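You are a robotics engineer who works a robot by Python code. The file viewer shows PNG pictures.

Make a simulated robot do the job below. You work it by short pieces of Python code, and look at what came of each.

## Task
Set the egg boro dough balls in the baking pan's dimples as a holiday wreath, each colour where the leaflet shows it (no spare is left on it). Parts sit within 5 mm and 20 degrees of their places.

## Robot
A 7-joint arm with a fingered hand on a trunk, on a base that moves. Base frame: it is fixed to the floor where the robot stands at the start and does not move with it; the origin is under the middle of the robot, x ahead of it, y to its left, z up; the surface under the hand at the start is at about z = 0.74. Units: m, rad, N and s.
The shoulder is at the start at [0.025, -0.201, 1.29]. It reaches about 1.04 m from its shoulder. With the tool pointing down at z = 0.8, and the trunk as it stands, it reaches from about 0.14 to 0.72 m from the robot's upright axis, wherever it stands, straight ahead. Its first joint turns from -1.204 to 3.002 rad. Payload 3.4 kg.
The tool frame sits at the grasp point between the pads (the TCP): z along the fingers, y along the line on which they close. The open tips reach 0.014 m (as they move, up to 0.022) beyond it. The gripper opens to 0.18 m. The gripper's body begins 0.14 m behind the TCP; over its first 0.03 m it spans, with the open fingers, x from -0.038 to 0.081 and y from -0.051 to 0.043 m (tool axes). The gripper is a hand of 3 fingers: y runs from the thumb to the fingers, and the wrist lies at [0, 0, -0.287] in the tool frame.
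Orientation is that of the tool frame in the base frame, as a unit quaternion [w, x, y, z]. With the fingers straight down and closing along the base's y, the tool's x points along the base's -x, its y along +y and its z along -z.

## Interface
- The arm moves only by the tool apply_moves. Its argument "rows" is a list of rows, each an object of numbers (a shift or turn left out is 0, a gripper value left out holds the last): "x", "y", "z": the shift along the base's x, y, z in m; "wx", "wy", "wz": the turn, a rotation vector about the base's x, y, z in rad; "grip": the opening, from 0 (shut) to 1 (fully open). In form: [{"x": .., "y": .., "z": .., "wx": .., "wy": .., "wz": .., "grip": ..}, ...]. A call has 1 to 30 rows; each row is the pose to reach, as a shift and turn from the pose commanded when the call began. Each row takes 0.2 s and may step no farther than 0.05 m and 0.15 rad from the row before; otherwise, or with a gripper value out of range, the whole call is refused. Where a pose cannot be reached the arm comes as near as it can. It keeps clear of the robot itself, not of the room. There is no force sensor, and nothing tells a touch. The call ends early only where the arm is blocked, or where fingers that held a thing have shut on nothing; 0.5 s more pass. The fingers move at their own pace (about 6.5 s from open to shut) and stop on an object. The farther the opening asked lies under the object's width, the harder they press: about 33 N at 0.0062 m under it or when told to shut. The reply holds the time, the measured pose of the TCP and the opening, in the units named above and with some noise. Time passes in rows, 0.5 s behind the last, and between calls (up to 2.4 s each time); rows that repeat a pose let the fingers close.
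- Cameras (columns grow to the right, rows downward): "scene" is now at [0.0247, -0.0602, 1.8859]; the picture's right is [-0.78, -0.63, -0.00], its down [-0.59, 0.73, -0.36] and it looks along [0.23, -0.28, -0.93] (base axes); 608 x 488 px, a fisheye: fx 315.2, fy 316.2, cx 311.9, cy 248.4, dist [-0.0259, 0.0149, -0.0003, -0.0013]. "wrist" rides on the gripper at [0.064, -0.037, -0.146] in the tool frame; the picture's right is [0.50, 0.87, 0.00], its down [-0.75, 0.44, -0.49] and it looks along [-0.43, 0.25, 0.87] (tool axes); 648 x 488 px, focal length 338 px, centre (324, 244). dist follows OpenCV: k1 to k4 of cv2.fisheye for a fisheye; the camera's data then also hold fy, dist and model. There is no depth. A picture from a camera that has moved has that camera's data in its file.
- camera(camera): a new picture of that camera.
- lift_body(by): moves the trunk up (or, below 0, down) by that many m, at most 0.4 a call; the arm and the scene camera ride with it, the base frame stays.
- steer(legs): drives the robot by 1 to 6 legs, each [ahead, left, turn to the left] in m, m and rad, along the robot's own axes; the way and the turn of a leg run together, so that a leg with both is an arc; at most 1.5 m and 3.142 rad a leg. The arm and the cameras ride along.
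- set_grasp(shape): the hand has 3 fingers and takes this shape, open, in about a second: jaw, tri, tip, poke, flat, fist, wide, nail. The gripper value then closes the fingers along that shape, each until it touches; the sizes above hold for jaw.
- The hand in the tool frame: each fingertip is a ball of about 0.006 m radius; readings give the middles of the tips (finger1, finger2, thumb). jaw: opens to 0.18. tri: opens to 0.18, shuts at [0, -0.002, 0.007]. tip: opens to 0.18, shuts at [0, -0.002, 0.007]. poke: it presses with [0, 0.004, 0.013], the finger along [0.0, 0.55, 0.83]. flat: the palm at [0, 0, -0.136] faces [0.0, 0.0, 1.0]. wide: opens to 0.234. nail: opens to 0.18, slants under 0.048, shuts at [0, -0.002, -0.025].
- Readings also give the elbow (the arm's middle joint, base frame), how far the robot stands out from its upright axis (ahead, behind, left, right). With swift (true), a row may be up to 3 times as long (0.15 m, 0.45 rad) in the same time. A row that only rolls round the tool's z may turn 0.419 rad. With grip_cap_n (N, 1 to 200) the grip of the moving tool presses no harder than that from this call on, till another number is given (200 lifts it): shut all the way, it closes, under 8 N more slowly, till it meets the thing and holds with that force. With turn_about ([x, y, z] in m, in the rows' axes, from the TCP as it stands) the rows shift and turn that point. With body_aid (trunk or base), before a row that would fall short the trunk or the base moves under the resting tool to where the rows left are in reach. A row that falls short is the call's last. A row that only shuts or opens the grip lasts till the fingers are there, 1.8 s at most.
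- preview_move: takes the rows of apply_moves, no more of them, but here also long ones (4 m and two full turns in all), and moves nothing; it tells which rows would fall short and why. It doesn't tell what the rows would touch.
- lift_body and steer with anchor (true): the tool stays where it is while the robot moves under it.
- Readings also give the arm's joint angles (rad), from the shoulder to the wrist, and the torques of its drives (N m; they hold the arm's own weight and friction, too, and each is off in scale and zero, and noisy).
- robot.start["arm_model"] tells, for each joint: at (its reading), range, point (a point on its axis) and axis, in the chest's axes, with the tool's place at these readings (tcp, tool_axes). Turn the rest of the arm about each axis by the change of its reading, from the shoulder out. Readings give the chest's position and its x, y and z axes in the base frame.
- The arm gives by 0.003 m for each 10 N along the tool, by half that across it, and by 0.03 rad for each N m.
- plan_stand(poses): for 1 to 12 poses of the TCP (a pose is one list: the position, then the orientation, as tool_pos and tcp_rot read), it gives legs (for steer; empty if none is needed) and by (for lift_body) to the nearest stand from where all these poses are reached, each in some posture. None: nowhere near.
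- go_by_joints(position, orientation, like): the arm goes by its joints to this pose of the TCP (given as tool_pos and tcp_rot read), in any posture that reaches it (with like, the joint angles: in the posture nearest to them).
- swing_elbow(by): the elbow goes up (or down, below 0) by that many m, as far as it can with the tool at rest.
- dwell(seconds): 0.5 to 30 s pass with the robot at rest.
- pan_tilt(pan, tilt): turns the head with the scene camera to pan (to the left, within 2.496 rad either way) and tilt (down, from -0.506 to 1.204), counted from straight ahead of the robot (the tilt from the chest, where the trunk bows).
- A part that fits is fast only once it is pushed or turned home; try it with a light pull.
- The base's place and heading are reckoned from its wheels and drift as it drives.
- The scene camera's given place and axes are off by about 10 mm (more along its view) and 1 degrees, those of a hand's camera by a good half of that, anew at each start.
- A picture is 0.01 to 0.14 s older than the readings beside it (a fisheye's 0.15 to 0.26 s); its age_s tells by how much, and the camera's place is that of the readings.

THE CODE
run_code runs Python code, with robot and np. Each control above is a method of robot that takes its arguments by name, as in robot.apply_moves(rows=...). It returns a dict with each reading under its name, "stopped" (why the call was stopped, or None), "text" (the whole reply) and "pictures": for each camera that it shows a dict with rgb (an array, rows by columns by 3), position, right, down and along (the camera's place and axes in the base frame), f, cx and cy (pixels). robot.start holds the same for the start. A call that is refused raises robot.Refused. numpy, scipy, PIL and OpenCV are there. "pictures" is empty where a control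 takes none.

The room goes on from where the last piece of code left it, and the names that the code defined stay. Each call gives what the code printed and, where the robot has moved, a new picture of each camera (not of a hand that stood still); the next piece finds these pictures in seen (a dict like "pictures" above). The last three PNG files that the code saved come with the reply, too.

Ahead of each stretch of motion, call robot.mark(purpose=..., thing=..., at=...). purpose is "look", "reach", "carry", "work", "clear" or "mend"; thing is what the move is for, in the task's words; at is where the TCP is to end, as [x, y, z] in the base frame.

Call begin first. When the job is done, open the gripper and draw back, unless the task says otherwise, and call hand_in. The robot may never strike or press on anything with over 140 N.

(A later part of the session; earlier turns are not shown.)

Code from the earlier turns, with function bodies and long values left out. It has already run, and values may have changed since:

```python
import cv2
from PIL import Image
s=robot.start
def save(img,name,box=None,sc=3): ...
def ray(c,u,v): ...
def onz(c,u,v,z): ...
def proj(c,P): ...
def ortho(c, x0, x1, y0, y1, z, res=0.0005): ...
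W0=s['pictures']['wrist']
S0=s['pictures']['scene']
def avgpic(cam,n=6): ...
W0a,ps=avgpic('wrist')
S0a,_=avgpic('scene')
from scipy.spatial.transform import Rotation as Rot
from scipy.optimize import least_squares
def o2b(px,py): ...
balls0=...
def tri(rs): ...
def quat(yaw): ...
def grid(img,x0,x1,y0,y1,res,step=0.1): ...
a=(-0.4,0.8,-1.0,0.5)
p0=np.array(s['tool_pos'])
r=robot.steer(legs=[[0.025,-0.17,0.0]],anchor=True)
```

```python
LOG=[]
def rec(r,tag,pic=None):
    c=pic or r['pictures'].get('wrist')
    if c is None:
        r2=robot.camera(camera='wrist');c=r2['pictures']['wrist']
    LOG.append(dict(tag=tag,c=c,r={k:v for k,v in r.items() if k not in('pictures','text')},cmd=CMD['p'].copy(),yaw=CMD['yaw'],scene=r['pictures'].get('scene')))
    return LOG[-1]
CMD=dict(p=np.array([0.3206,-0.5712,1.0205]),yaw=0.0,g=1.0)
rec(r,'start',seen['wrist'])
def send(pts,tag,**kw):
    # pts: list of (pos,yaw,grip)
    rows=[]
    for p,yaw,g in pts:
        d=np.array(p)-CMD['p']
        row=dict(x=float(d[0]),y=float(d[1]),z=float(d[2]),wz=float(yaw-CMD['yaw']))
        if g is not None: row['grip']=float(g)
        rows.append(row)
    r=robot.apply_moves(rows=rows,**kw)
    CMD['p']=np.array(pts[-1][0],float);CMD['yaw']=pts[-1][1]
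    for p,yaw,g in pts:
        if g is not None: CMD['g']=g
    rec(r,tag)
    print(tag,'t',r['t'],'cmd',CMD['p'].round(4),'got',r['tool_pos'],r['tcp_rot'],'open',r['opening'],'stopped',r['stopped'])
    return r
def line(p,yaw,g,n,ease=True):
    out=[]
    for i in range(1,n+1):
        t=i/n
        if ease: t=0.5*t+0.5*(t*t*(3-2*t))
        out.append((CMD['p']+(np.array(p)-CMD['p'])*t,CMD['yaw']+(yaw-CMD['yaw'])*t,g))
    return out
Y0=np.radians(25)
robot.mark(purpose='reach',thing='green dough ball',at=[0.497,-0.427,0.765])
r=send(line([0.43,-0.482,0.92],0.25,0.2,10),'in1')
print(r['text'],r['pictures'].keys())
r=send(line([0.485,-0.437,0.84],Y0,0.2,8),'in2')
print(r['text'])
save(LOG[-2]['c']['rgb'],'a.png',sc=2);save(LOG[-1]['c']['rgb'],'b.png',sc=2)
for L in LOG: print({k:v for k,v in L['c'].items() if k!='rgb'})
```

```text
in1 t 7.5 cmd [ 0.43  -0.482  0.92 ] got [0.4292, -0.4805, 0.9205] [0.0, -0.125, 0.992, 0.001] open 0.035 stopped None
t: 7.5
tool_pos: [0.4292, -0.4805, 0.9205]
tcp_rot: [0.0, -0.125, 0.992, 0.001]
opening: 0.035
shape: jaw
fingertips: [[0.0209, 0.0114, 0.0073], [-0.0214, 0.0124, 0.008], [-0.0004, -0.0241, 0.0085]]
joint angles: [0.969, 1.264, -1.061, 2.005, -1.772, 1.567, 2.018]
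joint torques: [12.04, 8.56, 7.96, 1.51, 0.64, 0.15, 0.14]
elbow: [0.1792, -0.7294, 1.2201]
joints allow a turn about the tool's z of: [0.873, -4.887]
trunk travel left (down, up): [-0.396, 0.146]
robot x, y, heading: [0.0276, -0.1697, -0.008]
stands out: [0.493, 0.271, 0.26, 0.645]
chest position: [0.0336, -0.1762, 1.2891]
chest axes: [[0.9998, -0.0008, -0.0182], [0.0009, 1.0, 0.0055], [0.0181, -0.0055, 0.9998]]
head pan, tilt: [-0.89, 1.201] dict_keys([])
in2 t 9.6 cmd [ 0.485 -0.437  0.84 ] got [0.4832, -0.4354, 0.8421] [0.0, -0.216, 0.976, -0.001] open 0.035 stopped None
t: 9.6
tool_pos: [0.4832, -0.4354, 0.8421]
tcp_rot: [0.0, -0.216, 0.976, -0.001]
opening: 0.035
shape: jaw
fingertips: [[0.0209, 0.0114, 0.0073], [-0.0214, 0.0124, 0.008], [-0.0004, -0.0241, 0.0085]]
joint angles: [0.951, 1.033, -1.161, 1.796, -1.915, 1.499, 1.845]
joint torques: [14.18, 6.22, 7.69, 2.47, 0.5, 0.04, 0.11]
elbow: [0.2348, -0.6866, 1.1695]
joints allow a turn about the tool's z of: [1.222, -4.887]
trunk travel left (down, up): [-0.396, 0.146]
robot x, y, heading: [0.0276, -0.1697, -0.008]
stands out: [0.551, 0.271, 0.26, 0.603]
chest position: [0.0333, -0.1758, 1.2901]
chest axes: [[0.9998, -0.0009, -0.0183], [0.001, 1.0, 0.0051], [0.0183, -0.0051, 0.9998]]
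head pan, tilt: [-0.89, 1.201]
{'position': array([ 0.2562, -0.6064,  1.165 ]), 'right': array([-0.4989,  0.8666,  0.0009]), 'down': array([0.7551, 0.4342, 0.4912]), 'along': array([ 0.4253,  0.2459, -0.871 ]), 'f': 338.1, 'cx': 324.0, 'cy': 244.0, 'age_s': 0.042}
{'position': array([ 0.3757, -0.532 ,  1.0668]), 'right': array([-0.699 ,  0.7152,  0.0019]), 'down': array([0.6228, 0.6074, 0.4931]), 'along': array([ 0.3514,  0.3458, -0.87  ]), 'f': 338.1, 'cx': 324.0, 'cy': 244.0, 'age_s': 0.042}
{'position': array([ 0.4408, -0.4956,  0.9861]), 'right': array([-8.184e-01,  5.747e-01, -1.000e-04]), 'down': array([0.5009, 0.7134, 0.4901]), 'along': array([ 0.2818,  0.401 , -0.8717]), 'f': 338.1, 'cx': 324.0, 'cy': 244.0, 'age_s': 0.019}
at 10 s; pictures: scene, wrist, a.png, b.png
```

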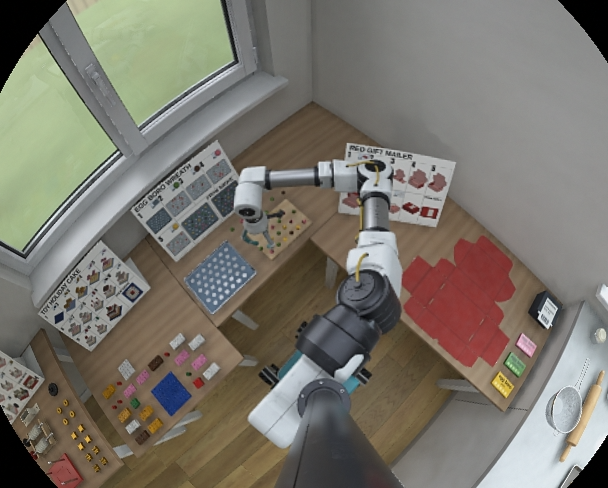

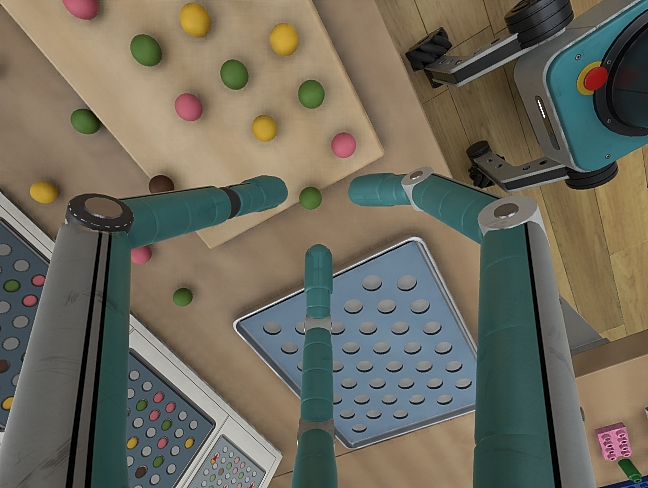

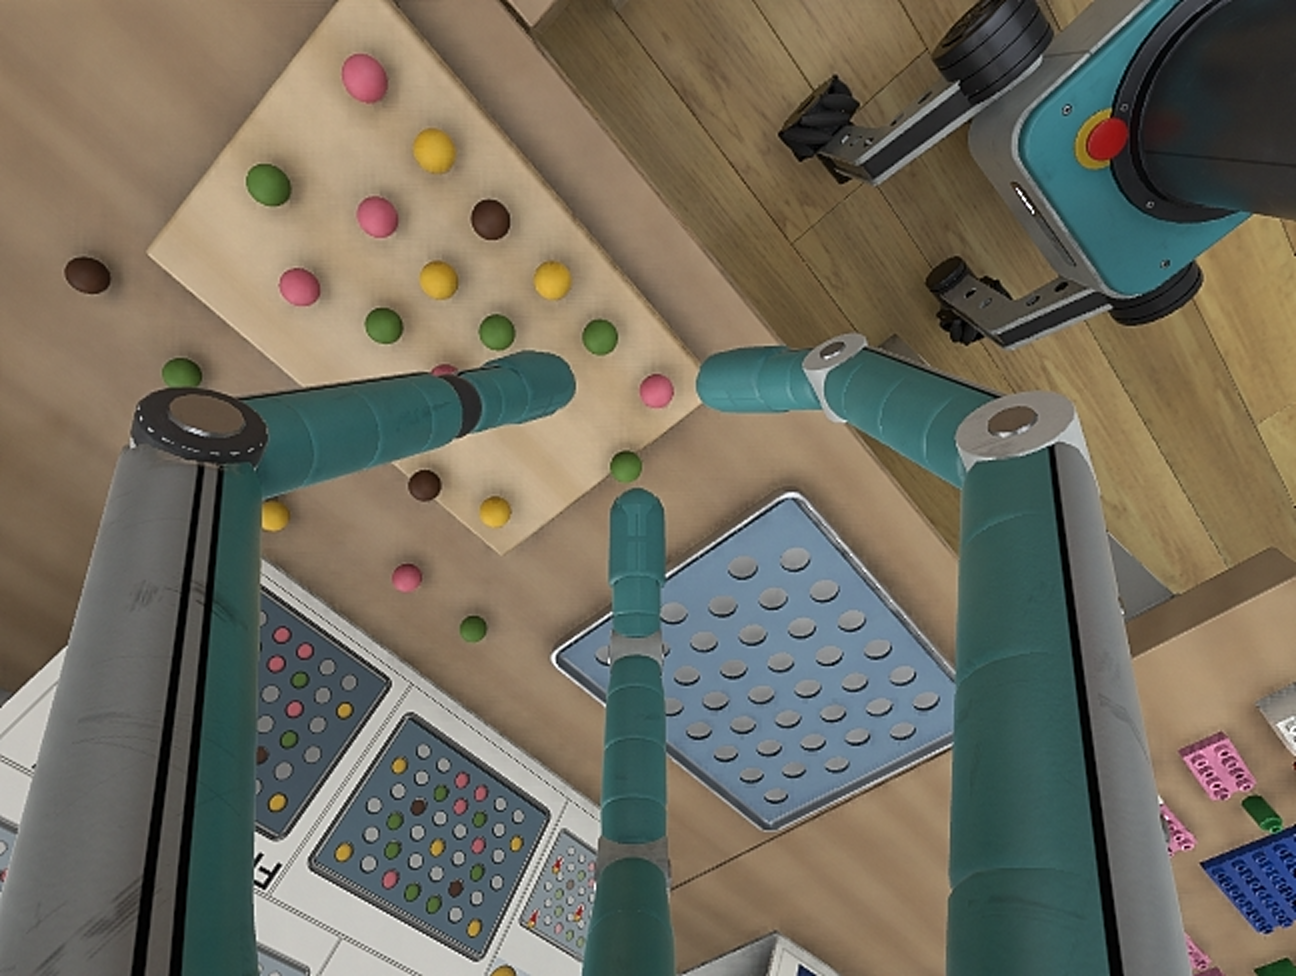

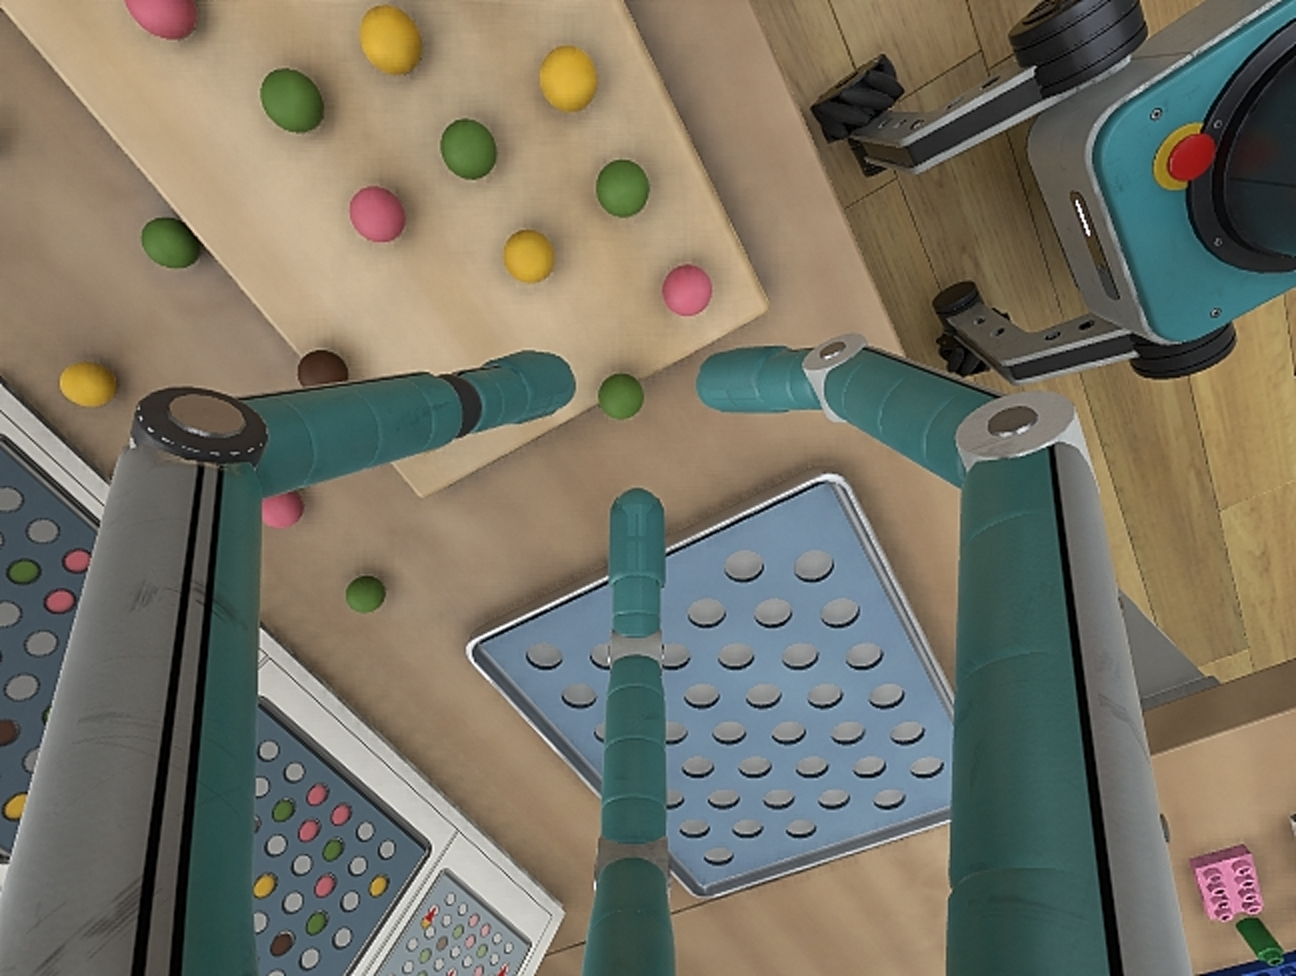

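```python
from scipy.ndimage import map_coordinates, gaussian_filter1d
def samp(img,uv):
    return np.stack([map_coordinates(img[...,k].astype(float),[uv[:,1],uv[:,0]],order=1,mode='nearest') for k in range(3)],1)
def circfit(P,tol,rng=None,it=200):
    rs=np.random.RandomState(0);best=None
    def fit(Q):
        A=np.c_[2*Q,np.ones(len(Q))];b=(Q**2).sum(1);x=np.linalg.lstsq(A,b,rcond=None)[0]
        return x[:2],np.sqrt(max(x[2]+x[:2]@x[:2],0))
    if len(P)<8: return None
    for i in range(it):
        c,r=fit(P[rs.choice(len(P),3,replace=False)])
        if rng and not rng[0]<r<rng[1]: continue
        m=np.abs(np.linalg.norm(P-c,axis=1)-r)<tol
        if best is None or m.sum()>best.sum(): best=m
    if best is None: return None
    for i in range(3):
        c,r=fit(P[best]);best=np.abs(np.linalg.norm(P-c,axis=1)-r)<tol
        if best.sum()<5: return None
    return c,r,best
def colmask(v,col):
    v=v.astype(float);R,G,B=v[...,0],v[...,1],v[...,2];S=R+G+B+1e-6
    if col=='G': return (G>R*1.08)&(G>B*1.35)
    if col=='P': return (R>G*1.45)&(B>G*0.97)&(R>85)
    if col=='Y': return (B<0.45*R)&(G>0.62*R)&(R>G)&(R>85)
    if col=='B': return (R>G*1.15)&(S<235)&(R>B*1.2)
RB=0.0078
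def findball(c,P,col,R=None,search=2.5):
    R=R or RB
    d=np.array(P)-c['position'];D=np.linalg.norm(d);d/=D
    if d@c['along']<0.3: return None
    e1=np.cross(c['down'],d);e1/=np.linalg.norm(e1);e2=np.cross(d,e1)
    a=R/D
    def uvof(q): return proj(c,c['position']+d+a*(q[:,:1]*e1+q[:,1:]*e2))
    n=int(20*(search+1))*2+1;g=np.linspace(-search-1,search+1,n);X,Y=np.meshgrid(g,g)
    uv=uvof(np.c_[X.ravel(),Y.ravel()])
    ins=(uv[:,0]>0)&(uv[:,0]<647)&(uv[:,1]>0)&(uv[:,1]<487)
    m=(colmask(samp(c['rgb'],uv),col)&ins).reshape(n,n).astype(np.uint8)
    m=cv2.morphologyEx(m,cv2.MORPH_CLOSE,np.ones((5,5),np.uint8))
    dt=cv2.distanceTransform(np.pad(m,1),cv2.DIST_L2,5)[1:-1,1:-1]*(np.hypot(X,Y)<search)
    if dt.max()<11: return None
    i,j=np.unravel_index(dt.argmax(),dt.shape);c0=np.array([g[j],g[i]])
    pxr=a*c['f']
    for it in range(2):
        pts=[];rr=np.linspace(0.6,1.4,81)
        for th in np.arange(72)*np.pi/36:
            q=c0+rr[:,None]*np.array([np.cos(th),np.sin(th)]);uv=uvof(q)
            if uv.min()<0 or uv[:,0].max()>647 or uv[:,1].max()>487: continue
            v=samp(c['rgb'],uv)
            if not colmask(v[:10].mean(0),col): continue
            gr=np.linalg.norm(gaussian_filter1d(v,max(60/pxr,2),axis=0,order=1,mode='nearest'),axis=1)
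            k=gr.argmax()
            if 3<k<77: pts.append(q[k])
        f=circfit(np.array(pts),0.45/pxr,(0.75,1.25),80)
        if f is None: return None
        c0=f[0]
    if f[2].sum()<28: return None
    return dict(uv=uvof(c0[None])[0],ang=np.arctan(f[1]*a),n=int(f[2].sum()))
onboard={k:k not in('G0','G1','G2','B1','P0','Y0') for k in balls0}
BP={k:onz(W0,*proj(W0,o2b(*balls0[k]))[0],0.756 if onboard[k] else 0.748) for k in balls0}
for L in LOG:
    L['balls']={}
    for k in BP:
        f=findball(L['c'],BP[k],k[0])
        if f: L['balls'][k]=f
    print(L['tag'],{k:(v['n'],round(1000*np.sin(v['ang'])*np.linalg.norm(BP[k]-L['c']['position']),2)) for k,v in L['balls'].items()})
# dimples
cells=[(i,j) for i in range(6) for j in range(7 if i%2==0 else 6)]
def dimple(G,i,j):
    x0,y0,z,th,p,q=G
    u=np.array([np.sin(th),-np.cos(th)]);v=np.array([-np.cos(th),-np.sin(th)])
    return np.r_[np.array([x0,y0])+u*p*(j+0.5*(i%2)-3)+v*q*(i-2),z]
def finddimple(c,P,R=0.0085,search=0.012):
    n=81;g=np.linspace(-0.02,0.02,n);X,Y=np.meshgrid(g,g)
    def uvof(q): return proj(c,np.c_[P[0]+q[:,0],P[1]+q[:,1],np.full(len(q),P[2])])
    if (P-c['position'])@c['along']<0.05: return None
    uv=uvof(np.c_[X.ravel(),Y.ravel()])
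    ins=(uv[:,0]>0)&(uv[:,0]<647)&(uv[:,1]>0)&(uv[:,1]<487)
    v=samp(c['rgb'],uv)
    m=((np.abs(v[:,2]-v[:,0])<0.17*v[:,2])&(np.abs(v[:,1]-v[:,0])<0.12*v[:,2])&(v[:,1]>75)&ins).reshape(n,n).astype(np.uint8)
    dt=cv2.distanceTransform(np.pad(m,1),cv2.DIST_L2,5)[1:-1,1:-1]*(np.hypot(X,Y)<search)
    if dt.max()<10: return None
    i,j=np.unravel_index(dt.argmax(),dt.shape);c0=np.array([g[j],g[i]])
    px=np.linalg.norm(P-c['position'])/c['f']
    for it in range(2):
        pts=[];rr=np.linspace(0.014,0.004,101)
        for th in np.arange(48)*np.pi/24:
            q=c0+rr[:,None]*np.array([np.cos(th),np.sin(th)]);uv=uvof(q)
            if uv.min()<0 or uv[:,0].max()>647 or uv[:,1].max()>487: continue
            v=samp(c['rgb'],uv);ref=np.median(v[:15],0)
            if not(ref[2]>ref[1]*1.1 and ref[1]>ref[0]*1.1 and ref[0]>50): continue
            dd=np.linalg.norm(v-ref,axis=1)
            k=np.argmax(dd>0.5*dd.max())
            if 10<k<98: pts.append(q[k])
        f=circfit(np.array(pts),0.6*px,(0.007,0.0105),60)
        if f is None: return None
        c0=f[0]
    if f[2].sum()<30: return None
    return dict(uv=uvof(c0[None])[0],r=f[1],n=int(f[2].sum()),off=c0)
cc=onz(W0,*proj(W0,o2b(351,272))[0],0.745)
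GP=np.array([cc[0],cc[1],0.745,np.radians(-4.9),0.0303,0.0263])
for L in LOG:
    L['dim']={}
    for ij in cells:
        f=finddimple(L['c'],dimple(GP,*ij))
        if f: L['dim'][ij]=f
    print(L['tag'],len(L['dim']),np.mean([f['r'] for f in L['dim'].values()]),np.mean([f['off'] for f in L['dim'].values()],0),np.std([f['off'] for f in L['dim'].values()],0))
def show(L,name,sc=2,extra=[]):
    im=cv2.resize(np.ascontiguousarray(L['c']['rgb']),None,fx=sc,fy=sc,interpolation=cv2.INTER_CUBIC)
    for k,f in list(L.get('balls',{}).items())+list(L.get('dim',{}).items()):
        p=tuple(int(round(x)) for x in (f['uv']+0.5)*sc-0.5);cv2.drawMarker(im,p,(255,255,255),0,8,1);cv2.putText(im,str(k).replace(' ',''),(p[0]+6,p[1]-6),0,0.35,(255,255,255))
    for uv in extra:
        p=tuple(int(round(x)) for x in (np.array(uv)+0.5)*sc-0.5);cv2.drawMarker(im,p,(255,0,0),1,8,1)
    Image.fromarray(im).save(name)
show(LOG[2],'a.png');show(LOG[1],'b.png')
```

```text
start {'G0': (51, np.float64(8.24)), 'G1': (72, np.float64(8.3)), 'G2': (61, np.float64(8.22)), 'G3': (72, np.float64(8.28)), 'G4': (72, np.float64(8.33)), 'G5': (72, np.float64(8.39)), 'G6': (72, np.float64(8.33)), 'G7': (72, np.float64(8.29)), 'B0': (72, np.float64(8.12)), 'B1': (72, np.float64(8.09)), 'B2': (72, np.float64(8.18)), 'P0': (63, np.float64(8.3)), 'P1': (72, np.float64(8.4)), 'P2': (72, np.float64(8.35)), 'P3': (72, np.float64(8.38)), 'P4': (68, np.float64(8.4)), 'P5': (69, np.float64(8.48)), 'Y0': (57, np.float64(8.33)), 'Y1': (72, np.float64(8.29)), 'Y2': (72, np.float64(8.58)), 'Y3': (72, np.float64(8.34)), 'Y4': (63, np.float64(8.26)), 'Y5': (68, np.float64(8.4))}
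in1 {'G0': (72, np.float64(8.12)), 'G1': (55, np.float64(8.2)), 'G3': (72, np.float64(8.27)), 'G4': (72, np.float64(8.28)), 'G5': (71, np.float64(8.34)), 'G6': (72, np.float64(8.28)), 'G7': (72, np.float64(8.34)), 'B0': (72, np.float64(8.23)), 'B1': (72, np.float64(8.12)), 'B2': (72, np.float64(8.22)), 'P0': (69, np.float64(8.25)), 'P2': (72, np.float64(8.34)), 'P3': (72, np.float64(8.35)), 'P4': (66, np.float64(8.4)), 'P5': (72, np.float64(8.45)), 'Y0': (43, np.float64(6.86)), 'Y1': (71, np.float64(8.29)), 'Y3': (72, np.float64(8.35)), 'Y4': (58, np.float64(8.08)), 'Y5': (65, np.float64(8.24))}
in2 {'G0': (72, np.float64(8.09)), 'G2': (59, np.float64(8.06)), 'G3': (71, np.float64(8.24)), 'G5': (70, np.float64(8.26)), 'G6': (72, np.float64(8.25)), 'G7': (72, np.float64(8.3)), 'B0': (46, np.float64(8.17)), 'P0': (43, np.float64(7.55)), 'P1': (69, np.float64(8.26)), 'P4': (72, np.float64(8.34)), 'Y0': (56, np.float64(7.9)), 'Y2': (71, np.float64(8.31)), 'Y3': (55, np.float64(8.25)), 'Y4': (72, np.float64(8.25))}
start 39 0.008800408183311986 [-8.15813397e-06 -5.28688026e-04] [0.00034921 0.00054813]
in1 35 0.008691349986213563 [0.00247268 0.00028158] [0.00028737 0.0003647 ]
in2 32 0.008554291101113231 [ 0.00423331 -0.00170119] [0.00016253 0.00032868]
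at 10 s; pictures: a.png, b.png
```

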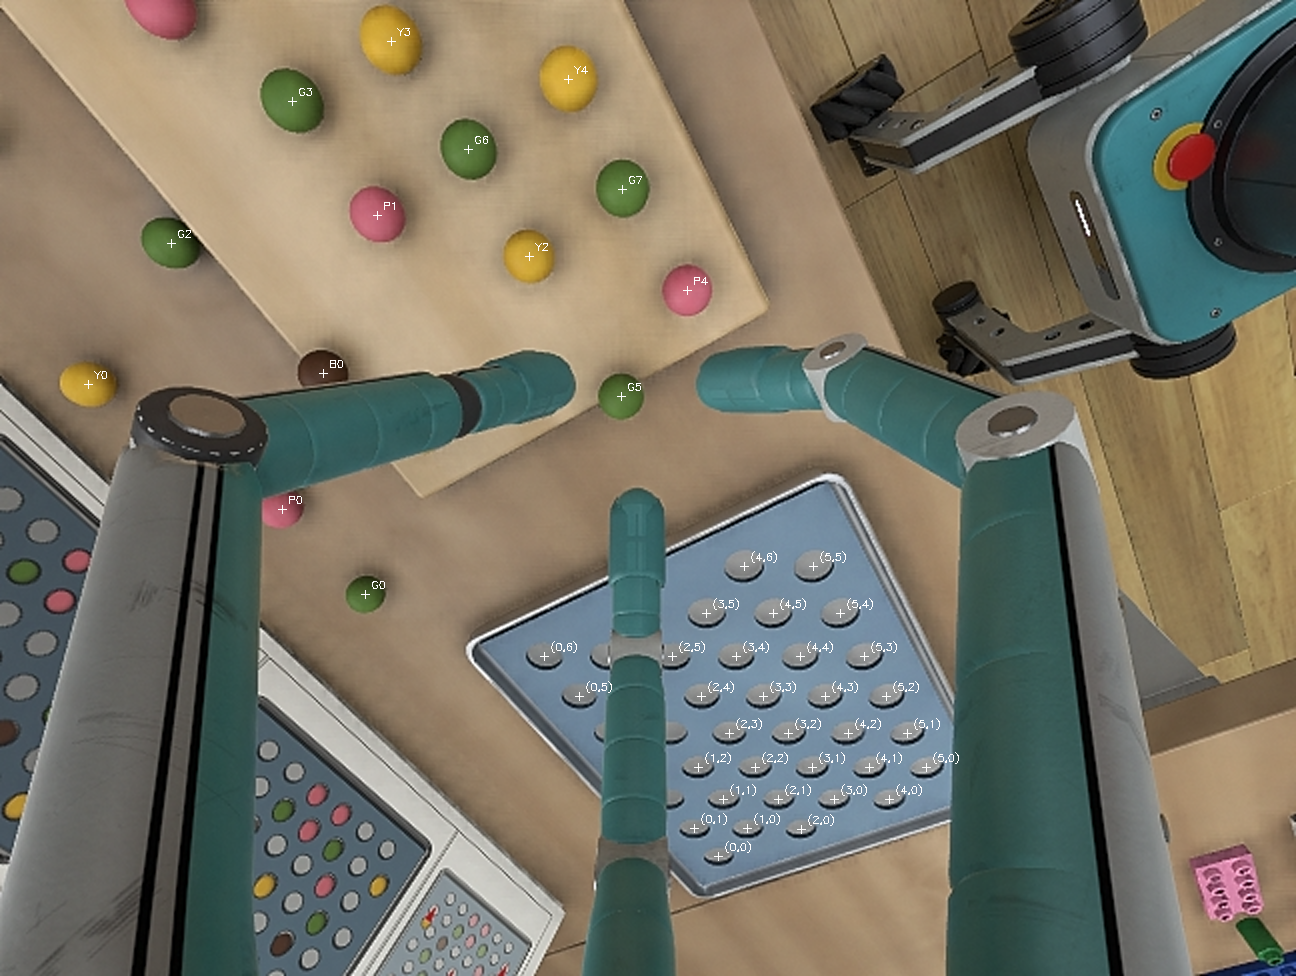

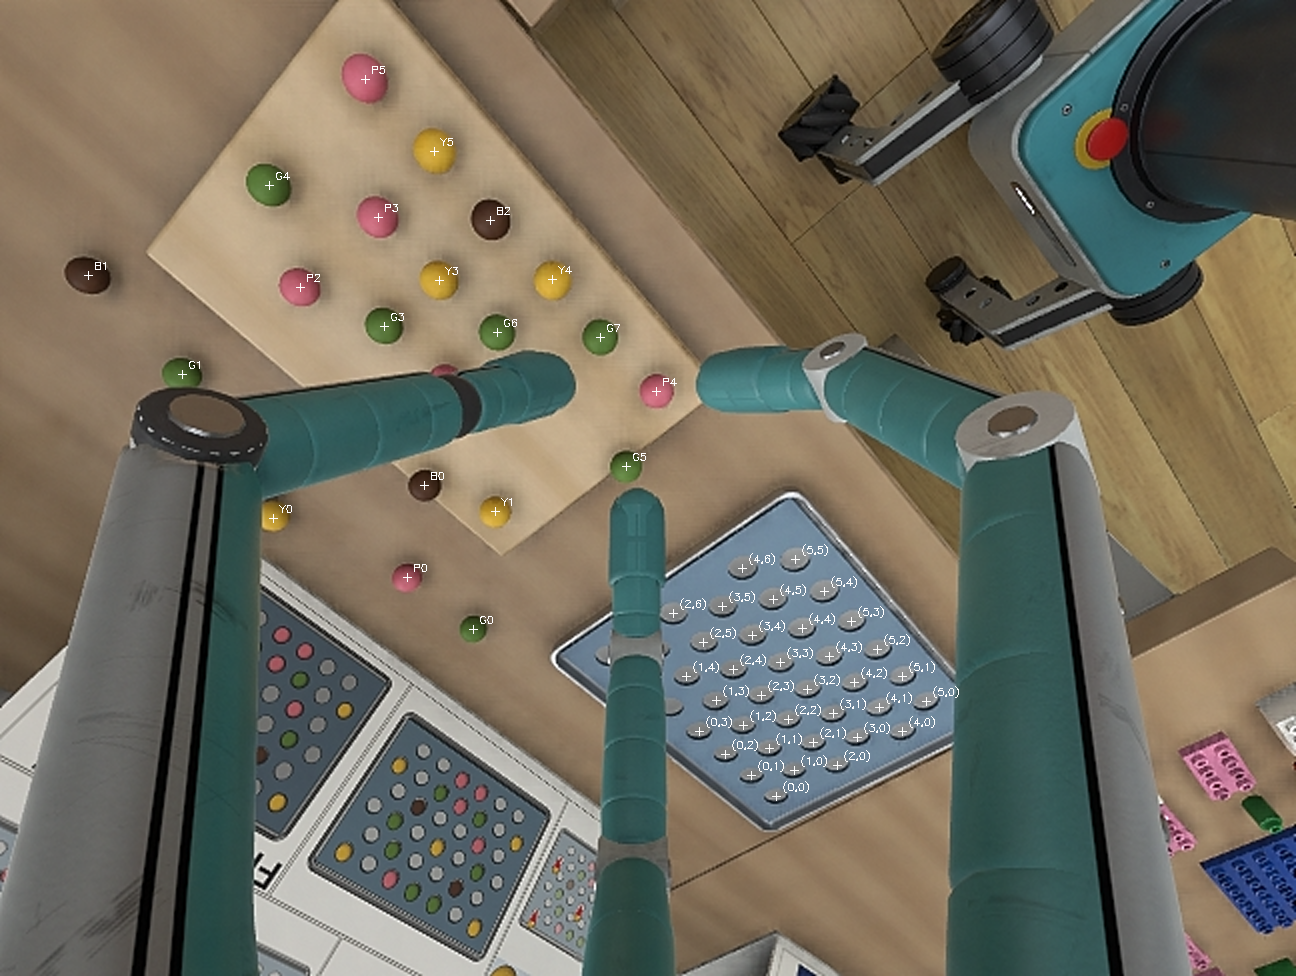

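```python
def Rq(q): return Rot.from_quat([q[1],q[2],q[3],q[0]]).as_matrix()
def camR(c):
    M=np.stack([c['right'],c['down'],c['along']],1);U,_,V=np.linalg.svd(M);return U@V
for L in LOG:
    Rt=Rq(L['r']['tcp_rot']);print(Rt.T@(L['c']['position']-L['r']['tool_pos']));print((Rt.T@camR(L['c'])).T.round(4))
RTC=Rot.from_matrix([Rq(L['r']['tcp_rot']).T@camR(L['c']) for L in LOG]).mean().as_matrix()
PTC=np.array([0.064,-0.037,-0.1455])
ct=dict(position=PTC,right=RTC[:,0],down=RTC[:,1],along=RTC[:,2],f=338.1,cx=323.5,cy=243.5)
tiles=[]
for L in (LOG[0],LOG[2]):
    row=[]
    for t in L['r']['fingertips']:
        uv=proj(ct,np.array(t))[0];rad=338.1*0.006/((np.array(t)-PTC)@RTC[:,2]);print(uv,rad)
        x0,y0=int(uv[0])-25,int(uv[1])-25
        im=cv2.resize(np.ascontiguousarray(L['c']['rgb'][y0:y0+50,x0:x0+50]),None,fx=8,fy=8,interpolation=cv2.INTER_CUBIC)
        cv2.circle(im,(int((uv[0]-x0+.5)*8),int((uv[1]-y0+.5)*8)),int(rad*8),(255,0,0),1)
        cv2.putText(im,'%d,%d'%(x0,y0),(2,12),0,0.45,(255,255,255))
        row.append(im)
    tiles.append(np.hstack(row))
Image.fromarray(np.vstack(tiles)).save('a.png')
save(LOG[2]['c']['rgb'],'b.png',(200,140,450,350),5)
save(seen['scene']['rgb'],'c.png',(210,150,330,270),8)
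```

```text
[ 0.06478847 -0.0353     -0.14417071]
[[ 0.499   0.8666  0.    ]
 [-0.7541  0.4342 -0.4927]
 [-0.427   0.2458  0.8702]]
[ 0.06456698 -0.03632756 -0.14638854]
[[ 4.997e-01  8.662e-01 -3.000e-04]
 [-7.542e-01  4.349e-01 -4.920e-01]
 [-4.260e-01  2.461e-01  8.706e-01]]
[ 0.06390452 -0.03696857 -0.14390044]
[[ 0.4994  0.8663 -0.0013]
 [-0.7549  0.4345 -0.4913]
 [-0.425   0.2464  0.871 ]]
[515.7973835  121.95939293] 13.93865784322003
[324.01046073 357.27464183] 9.372256441857106
[130.4470935  120.53514812] 13.910522381690557
[365.58785509 198.70871745] 12.422566452187946
[323.63133475 262.7408859 ] 11.135354384959518
[280.25072758 199.1936062 ] 12.31826270753617
at 10 s; pictures: a.png, b.png, c.png
```

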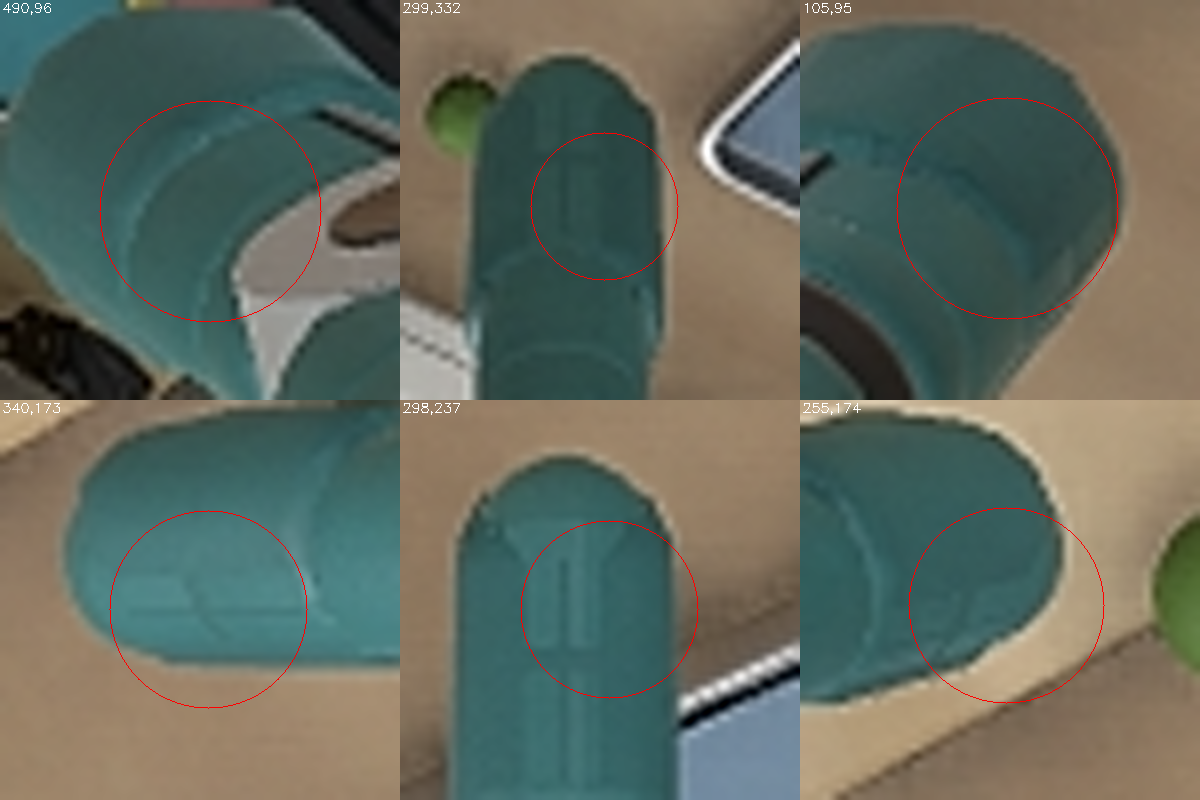

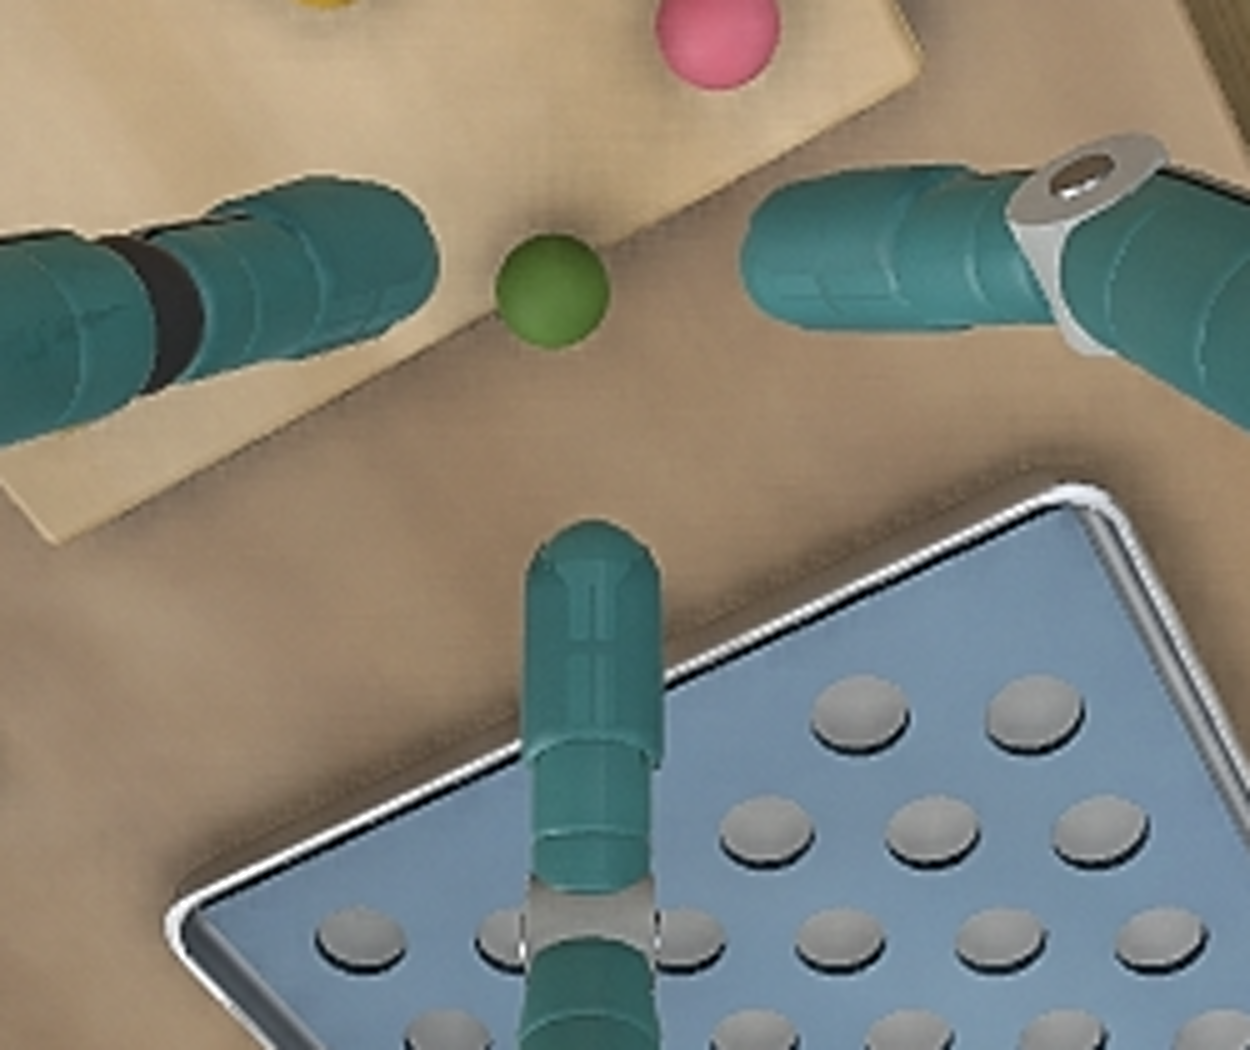

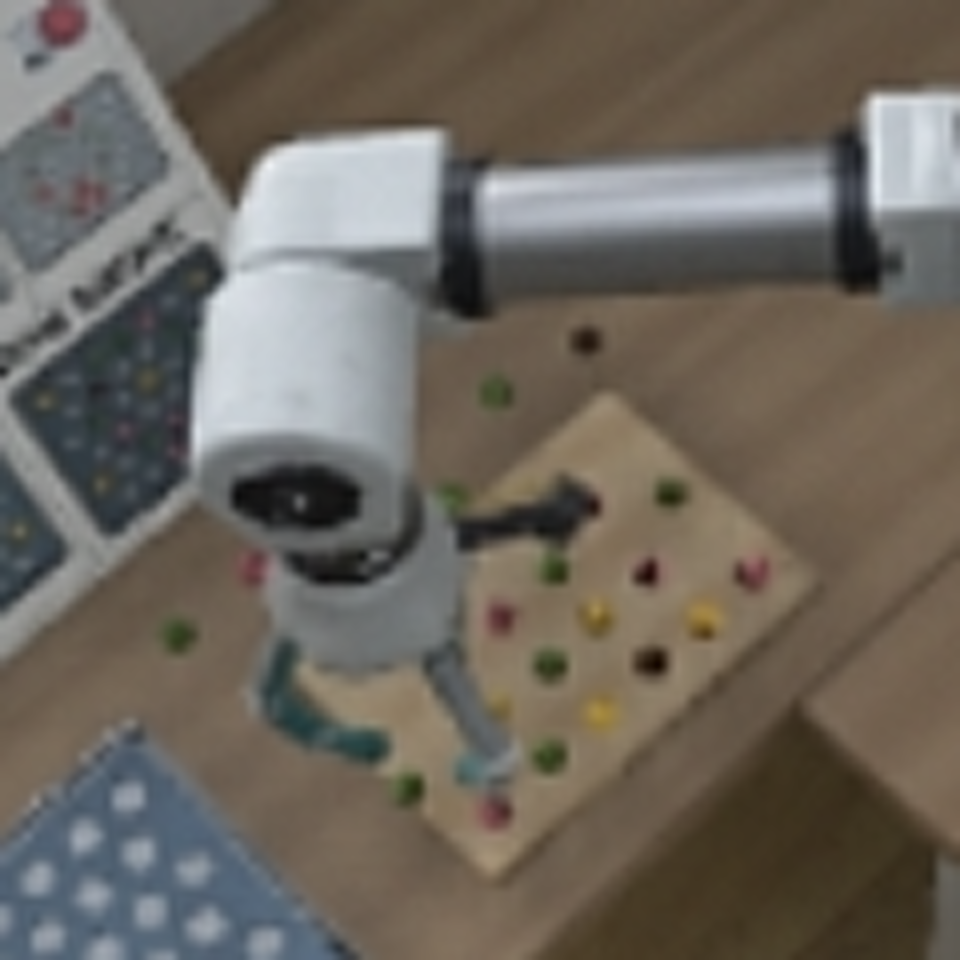

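```python
for i in range(5):
    r2=robot.camera(camera='wrist');c=r2['pictures']['wrist']
    f=findball(c,BP['G5'],'G')
    print(r2.get('t'),r2.get('tool_pos'),r2.get('tcp_rot'),c['position'],c['along'],f['uv'])
print(r2['text']);print(LOG[2]['balls']['G5'])
```

```text
None None None [ 0.4408 -0.4956  0.9861] [ 0.2818  0.401  -0.8717] [310.03830701 197.80033388]
None None None [ 0.4408 -0.4956  0.9861] [ 0.2818  0.401  -0.8717] [310.02790566 197.79981024]
None None None [ 0.4408 -0.4956  0.9861] [ 0.2818  0.401  -0.8717] [310.01052096 197.81263163]
None None None [ 0.4408 -0.4956  0.9861] [ 0.2818  0.401  -0.8717] [310.02547886 197.80309979]
None None None [ 0.4408 -0.4956  0.9861] [ 0.2818  0.401  -0.8717] [310.02724359 197.80119317]
taken
{'uv': array([310.03190941, 197.79537998]), 'ang': np.float64(0.03340257993468502), 'n': 70}
at 10 s; pictures: none, as the robot has not moved
```

```python
TIPOBS=[(LOG[0]['r']['fingertips'][0],(505.1,111.1),3.),(LOG[0]['r']['fingertips'][1],(319.4,348.3),1.),(LOG[0]['r']['fingertips'][2],(129.5,112.5),3.),
(LOG[2]['r']['fingertips'][0],(360.1,191.9),0.8),(LOG[2]['r']['fingertips'][1],(318.1,254.5),0.8),(LOG[2]['r']['fingertips'][2],(275,191.6),0.8)]
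def mk(p,R,f=338.1,rgb=None): return dict(position=p,right=R[:,0],down=R[:,1],along=R[:,2],f=f,cx=323.5,cy=243.5,rgb=rgb)
def corr(c,he,e=np.zeros(6)):
    # he: camera shift, turn in camera axes; e: error of the tool pose (shift, turn about the TCP) in base axes
    R=camR(c);Rt=R@RTC.T;tcp=c['position']-Rt@PTC
    Rt2=Rot.from_rotvec(e[3:]).as_matrix()@Rt;tcp2=tcp+e[:3]
    o=mk(tcp2+Rt2@(PTC+RTC@he[:3]),Rt2@RTC@Rot.from_rotvec(he[3:6]).as_matrix(),338.1*(1+he[6]),c['rgb'])
    o['tcp']=tcp2;o['Rt']=Rt2;return o
def camtool(he): return mk(PTC+RTC@he[:3],RTC@Rot.from_rotvec(he[3:6]).as_matrix(),338.1*(1+he[6]))
keys=list(BP)
def BA(Ls,verbose=True):
    global HE,GP,RB,ZB,ZT
    def unpack(x):
        return x[:7],x[7:13],x[13],x[14],x[15],x[16:16+2*len(keys)].reshape(-1,2),x[16+2*len(keys):].reshape(-1,6)
    def res(x):
        he,G,zb,zt,rb,xy,E=unpack(x);out=[he[:3]/0.004,he[3:6]/0.008,[he[6]/0.003]]
        ct=camtool(he)
        for t,uv,sg in TIPOBS: out.append((proj(ct,np.array(t))[0]-uv)/sg)
        for L,e in zip(Ls,E):
            c=corr(L['c'],he,e);out+= [e[:3]/0.0008,e[3:]/0.002,(c['tcp']-L['r']['tool_pos'])/0.001]
            ks=[k for k,f in L['balls'].items() if f['n']>=58]
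            if ks:
                P=np.array([np.r_[xy[keys.index(k)],zb if onboard[k] else zt] for k in ks])
                out.append(((proj(c,P)-[L['balls'][k]['uv'] for k in ks])/0.15).ravel())
                out.append((np.arcsin(rb/np.linalg.norm(P-c['position'],axis=1))-[L['balls'][k]['ang'] for k in ks])*338/0.25)
            ds=[k for k,f in L['dim'].items() if f['n']>=38]
            if ds: out.append(((proj(c,np.array([dimple(G,*k) for k in ds]))-[L['dim'][k]['uv'] for k in ds])/0.3).ravel())
        return np.concatenate(out)
    x0=np.r_[np.zeros(7),GP,0.756,0.748,0.008,np.array([BP0[k][:2] for k in keys]).ravel(),np.zeros(6*len(Ls))]
    o=least_squares(res,x0,loss='soft_l1',f_scale=2,x_scale=0.001)
    he,G,zb,zt,rb,xy,E=unpack(o.x)
    sd=np.sqrt(np.diag(np.linalg.inv(o.jac.T@o.jac+1e-6*np.eye(len(x0)))))
    HE,GP,RB,ZB,ZT=he,G,rb,zb,zt
    for i,k in enumerate(keys): BP[k]=np.r_[xy[i],zb if onboard[k] else zt]
    for L,e in zip(Ls,E): L['e']=e
    if verbose:
        print('rms',np.sqrt(np.mean(o.fun**2)));print('he',he.round(4),sd[:7].round(4));print('grid',G.round(4),sd[7:13].round(4));print('zb,zt,rb',o.x[13:16].round(4),sd[13:16].round(4))
        print('tips',o.fun[7:7+2*len(TIPOBS)].round(1))
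        for L,e in zip(Ls,E):
            t=corr(L['c'],he,e)['tcp'];print(L['tag'],(e*1000).round(1),'tcp-cmd',((t-L['cmd'])*1000).round(1),'tcp-read',((t-L['r']['tool_pos'])*1000).round(1))
BP0={k:v.copy() for k,v in BP.items()}
np.set_printoptions(suppress=True,linewidth=160)
BA(LOG)
for k in keys: print(k,BP[k].round(4))
```

```text
rms 0.3116114049534485
he [ 0.0033  0.0038 -0.0029 -0.0022 -0.0029 -0.0019 -0.0003] [0.0005 0.0004 0.0011 0.0018 0.0024 0.0033 0.0028]
grid [ 0.5692 -0.2336  0.7457 -0.0867  0.0309  0.0269] [0.0013 0.0015 0.0017 0.0037 0.0002 0.0001]
zb,zt,rb [0.7585 0.7467 0.0084] [0.0015 0.0017 0.    ]
tips [ 0.3  1.3  0.3  0.7 -0.4  0.3 -1.1 -1.   0.5  0.3  0.5 -0.1]
start [ 0.4 -0.7  0.4  0.4 -0.2  0.2] tcp-cmd [-0.1  1.1 -0.7] tcp-read [-0.2  1.  -0.9]
in1 [ 0.  -0.6 -0.2 -0.1 -0.4 -1.4] tcp-cmd [-1.5  1.4  1.2] tcp-read [-0.7 -0.1  0.7]
in2 [ 0.1  0.4  0.6 -0.9  0.3  0.9] tcp-cmd [-1.8  2.   1. ] tcp-read [ 0.   0.4 -1.1]
G0 [ 0.6569 -0.4074  0.7467]
G1 [ 0.625  -0.6142  0.7467]
G2 [ 0.5988 -0.5531  0.7467]
G3 [ 0.5264 -0.5543  0.7585]
G4 [ 0.5092 -0.6231  0.7585]
G5 [ 0.5015 -0.422   0.7585]
G6 [ 0.492  -0.5144  0.7585]
G7 [ 0.4597 -0.4782  0.7585]
B0 [ 0.5845 -0.4907  0.7585]
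B1 [ 0.609  -0.6681  0.7467]
B2 [ 0.4544 -0.5472  0.7585]
P0 [ 0.652  -0.4601  0.7467]
P1 [ 0.5289 -0.5172  0.7585]
P2 [ 0.5381 -0.5917  0.7585]
P3 [ 0.4878 -0.5829  0.7585]
P4 [ 0.4604 -0.44    0.7585]
P5 [ 0.4475 -0.6151  0.7585]
Y0 [ 0.7783 -0.553   0.7467]
Y1 [ 0.571  -0.4538  0.7585]
Y2 [ 0.4972 -0.4793  0.7585]
Y3 [ 0.4911 -0.548   0.7585]
Y4 [ 0.4553 -0.5114  0.7585]
Y5 [ 0.4492 -0.5803  0.7585]
at 10 s; pictures: none, as the robot has not moved
```

```python
BP['Y0']=onz(corr(LOG[2]['c'],HE,LOG[2]['e']),*LOG[2]['balls']['Y0']['uv'],ZT)
BP0={k:v.copy() for k,v in BP.items()}
GONE=set();FILLED={}
def localize(L,skip=(),verbose=True):
    c0=corr(L['c'],HE)
    L['balls']={};L['dim']={}
    for k in BP:
        if k in GONE or k in skip: continue
        f=findball(c0,BP[k],k[0],search=1.2)
        if f and f['n']>=45: L['balls'][k]=f
    for ij in cells:
        if ij in FILLED: continue
        f=finddimple(c0,dimple(GP,*ij),search=0.008)
        if f and f['n']>=36: L['dim'][ij]=f
    P=np.array([BP[k] for k in L['balls']]+[dimple(GP,*k) for k in L['dim']])
    U=np.array([f['uv'] for f in L['balls'].values()]+[f['uv'] for f in L['dim'].values()])
    def res(e):
        c=corr(L['c'],HE,e)
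        o=[e[:3]/0.0008,e[3:]/0.002,(c['tcp']-L['r']['tool_pos'])/0.001]
        if len(P): o.append(((proj(c,P)-U)/0.3).ravel())
        return np.concatenate(o)
    o=least_squares(res,np.zeros(6),loss='soft_l1',x_scale=0.001)
    L['e']=o.x;c=corr(L['c'],HE,o.x);L['cc']=c
    if verbose: print('  loc',L['tag'],'nb',len(L['balls']),'nd',len(L['dim']),'rms px',(0.3*np.sqrt(np.mean(o.fun[9:]**2))).round(2),'e',(o.x*1000).round(1),'tcp',c['tcp'].round(4),'tcp-cmd',((c['tcp']-L['cmd'])*1000).round(1))
    return c
def zoom(L,box=(235,140,405,290),sc=4):
    x0,y0,x1,y1=box
    im=cv2.resize(np.ascontiguousarray(L['c']['rgb'][y0:y1,x0:x1]),None,fx=sc,fy=sc,interpolation=cv2.INTER_CUBIC)
    cv2.putText(im,L['tag'],(4,16),0,0.55,(255,255,255),1);return im
OFF=np.array([-0.0018,0.002,0.001])
GO=0.143
robot.mark(purpose='reach',thing='green dough ball',at=list(BP['G5']+[0,0,0.0075]))
r=send(line(BP['G5']+[0,0,0.0075+0.02]-OFF,Y0,GO,5),'hoverG5')
print(r['fingertips'],r['joint torques'])
c=localize(LOG[-1])
BA(LOG);BP['Y0']=BP0['Y0'] if np.linalg.norm(BP['Y0']-BP0['Y0'])>0.005 else BP['Y0']
print(BP['G5'])
show(LOG[-1],'a.png');Image.fromarray(zoom(LOG[-1],sc=6)).save('b.png')
```

```text
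hoverG5 t 11.1 cmd [ 0.5033 -0.424   0.785 ] got [0.5023, -0.4223, 0.7862] [-0.001, -0.215, 0.977, -0.002] open 0.0256 stopped None
[[0.0162, 0.0082, 0.0069], [-0.0163, 0.0085, 0.007], [0.0009, -0.0196, 0.0067]] [14.87, 6.41, 7.48, 2.98, 0.47, 0.01, 0.17]
  loc hoverG5 nb 8 nd 26 rms px 0.05 e [ 0.3  0.9 -0.   0.5  1.4  0.1] tcp [ 0.5015 -0.4219  0.7864] tcp-cmd [-1.8  2.1  1.4]
rms 0.29919060327432445
he [ 0.0034  0.0039 -0.0029 -0.0018 -0.0034 -0.0013 -0.0004] [0.0004 0.0004 0.0011 0.0016 0.002  0.0031 0.0028]
grid [ 0.5694 -0.234   0.7455 -0.0873  0.0309  0.0269] [0.001  0.0012 0.0014 0.0035 0.0001 0.0001]
zb,zt,rb [0.7586 0.7469 0.0084] [0.0013 0.0014 0.    ]
tips [ 0.3  1.2  0.4  0.8 -0.5  0.3 -1.2 -1.1  0.6  0.3  0.5 -0.1]
start [ 0.4 -0.7  0.3  0.2 -0.4  0.2] tcp-cmd [-0.1  1.1 -0.7] tcp-read [-0.2  1.  -0.9]
in1 [ 0.1 -0.7 -0.2 -0.3 -0.7 -1.5] tcp-cmd [-1.5  1.3  1.2] tcp-read [-0.7 -0.2  0.7]
in2 [ 0.2  0.1  0.5 -1.  -0.1  0.8] tcp-cmd [-1.7  1.7  1. ] tcp-read [ 0.1  0.1 -1.1]
hoverG5 [ 0.4  0.6 -0.   0.3  1.1 -0.1] tcp-cmd [-1.7  1.8  1.4] tcp-read [-0.8  0.1  0.2]
[ 0.5014329  -0.42231251  0.75864237]
at 11 s; pictures: scene, wrist, a.png, b.png
```

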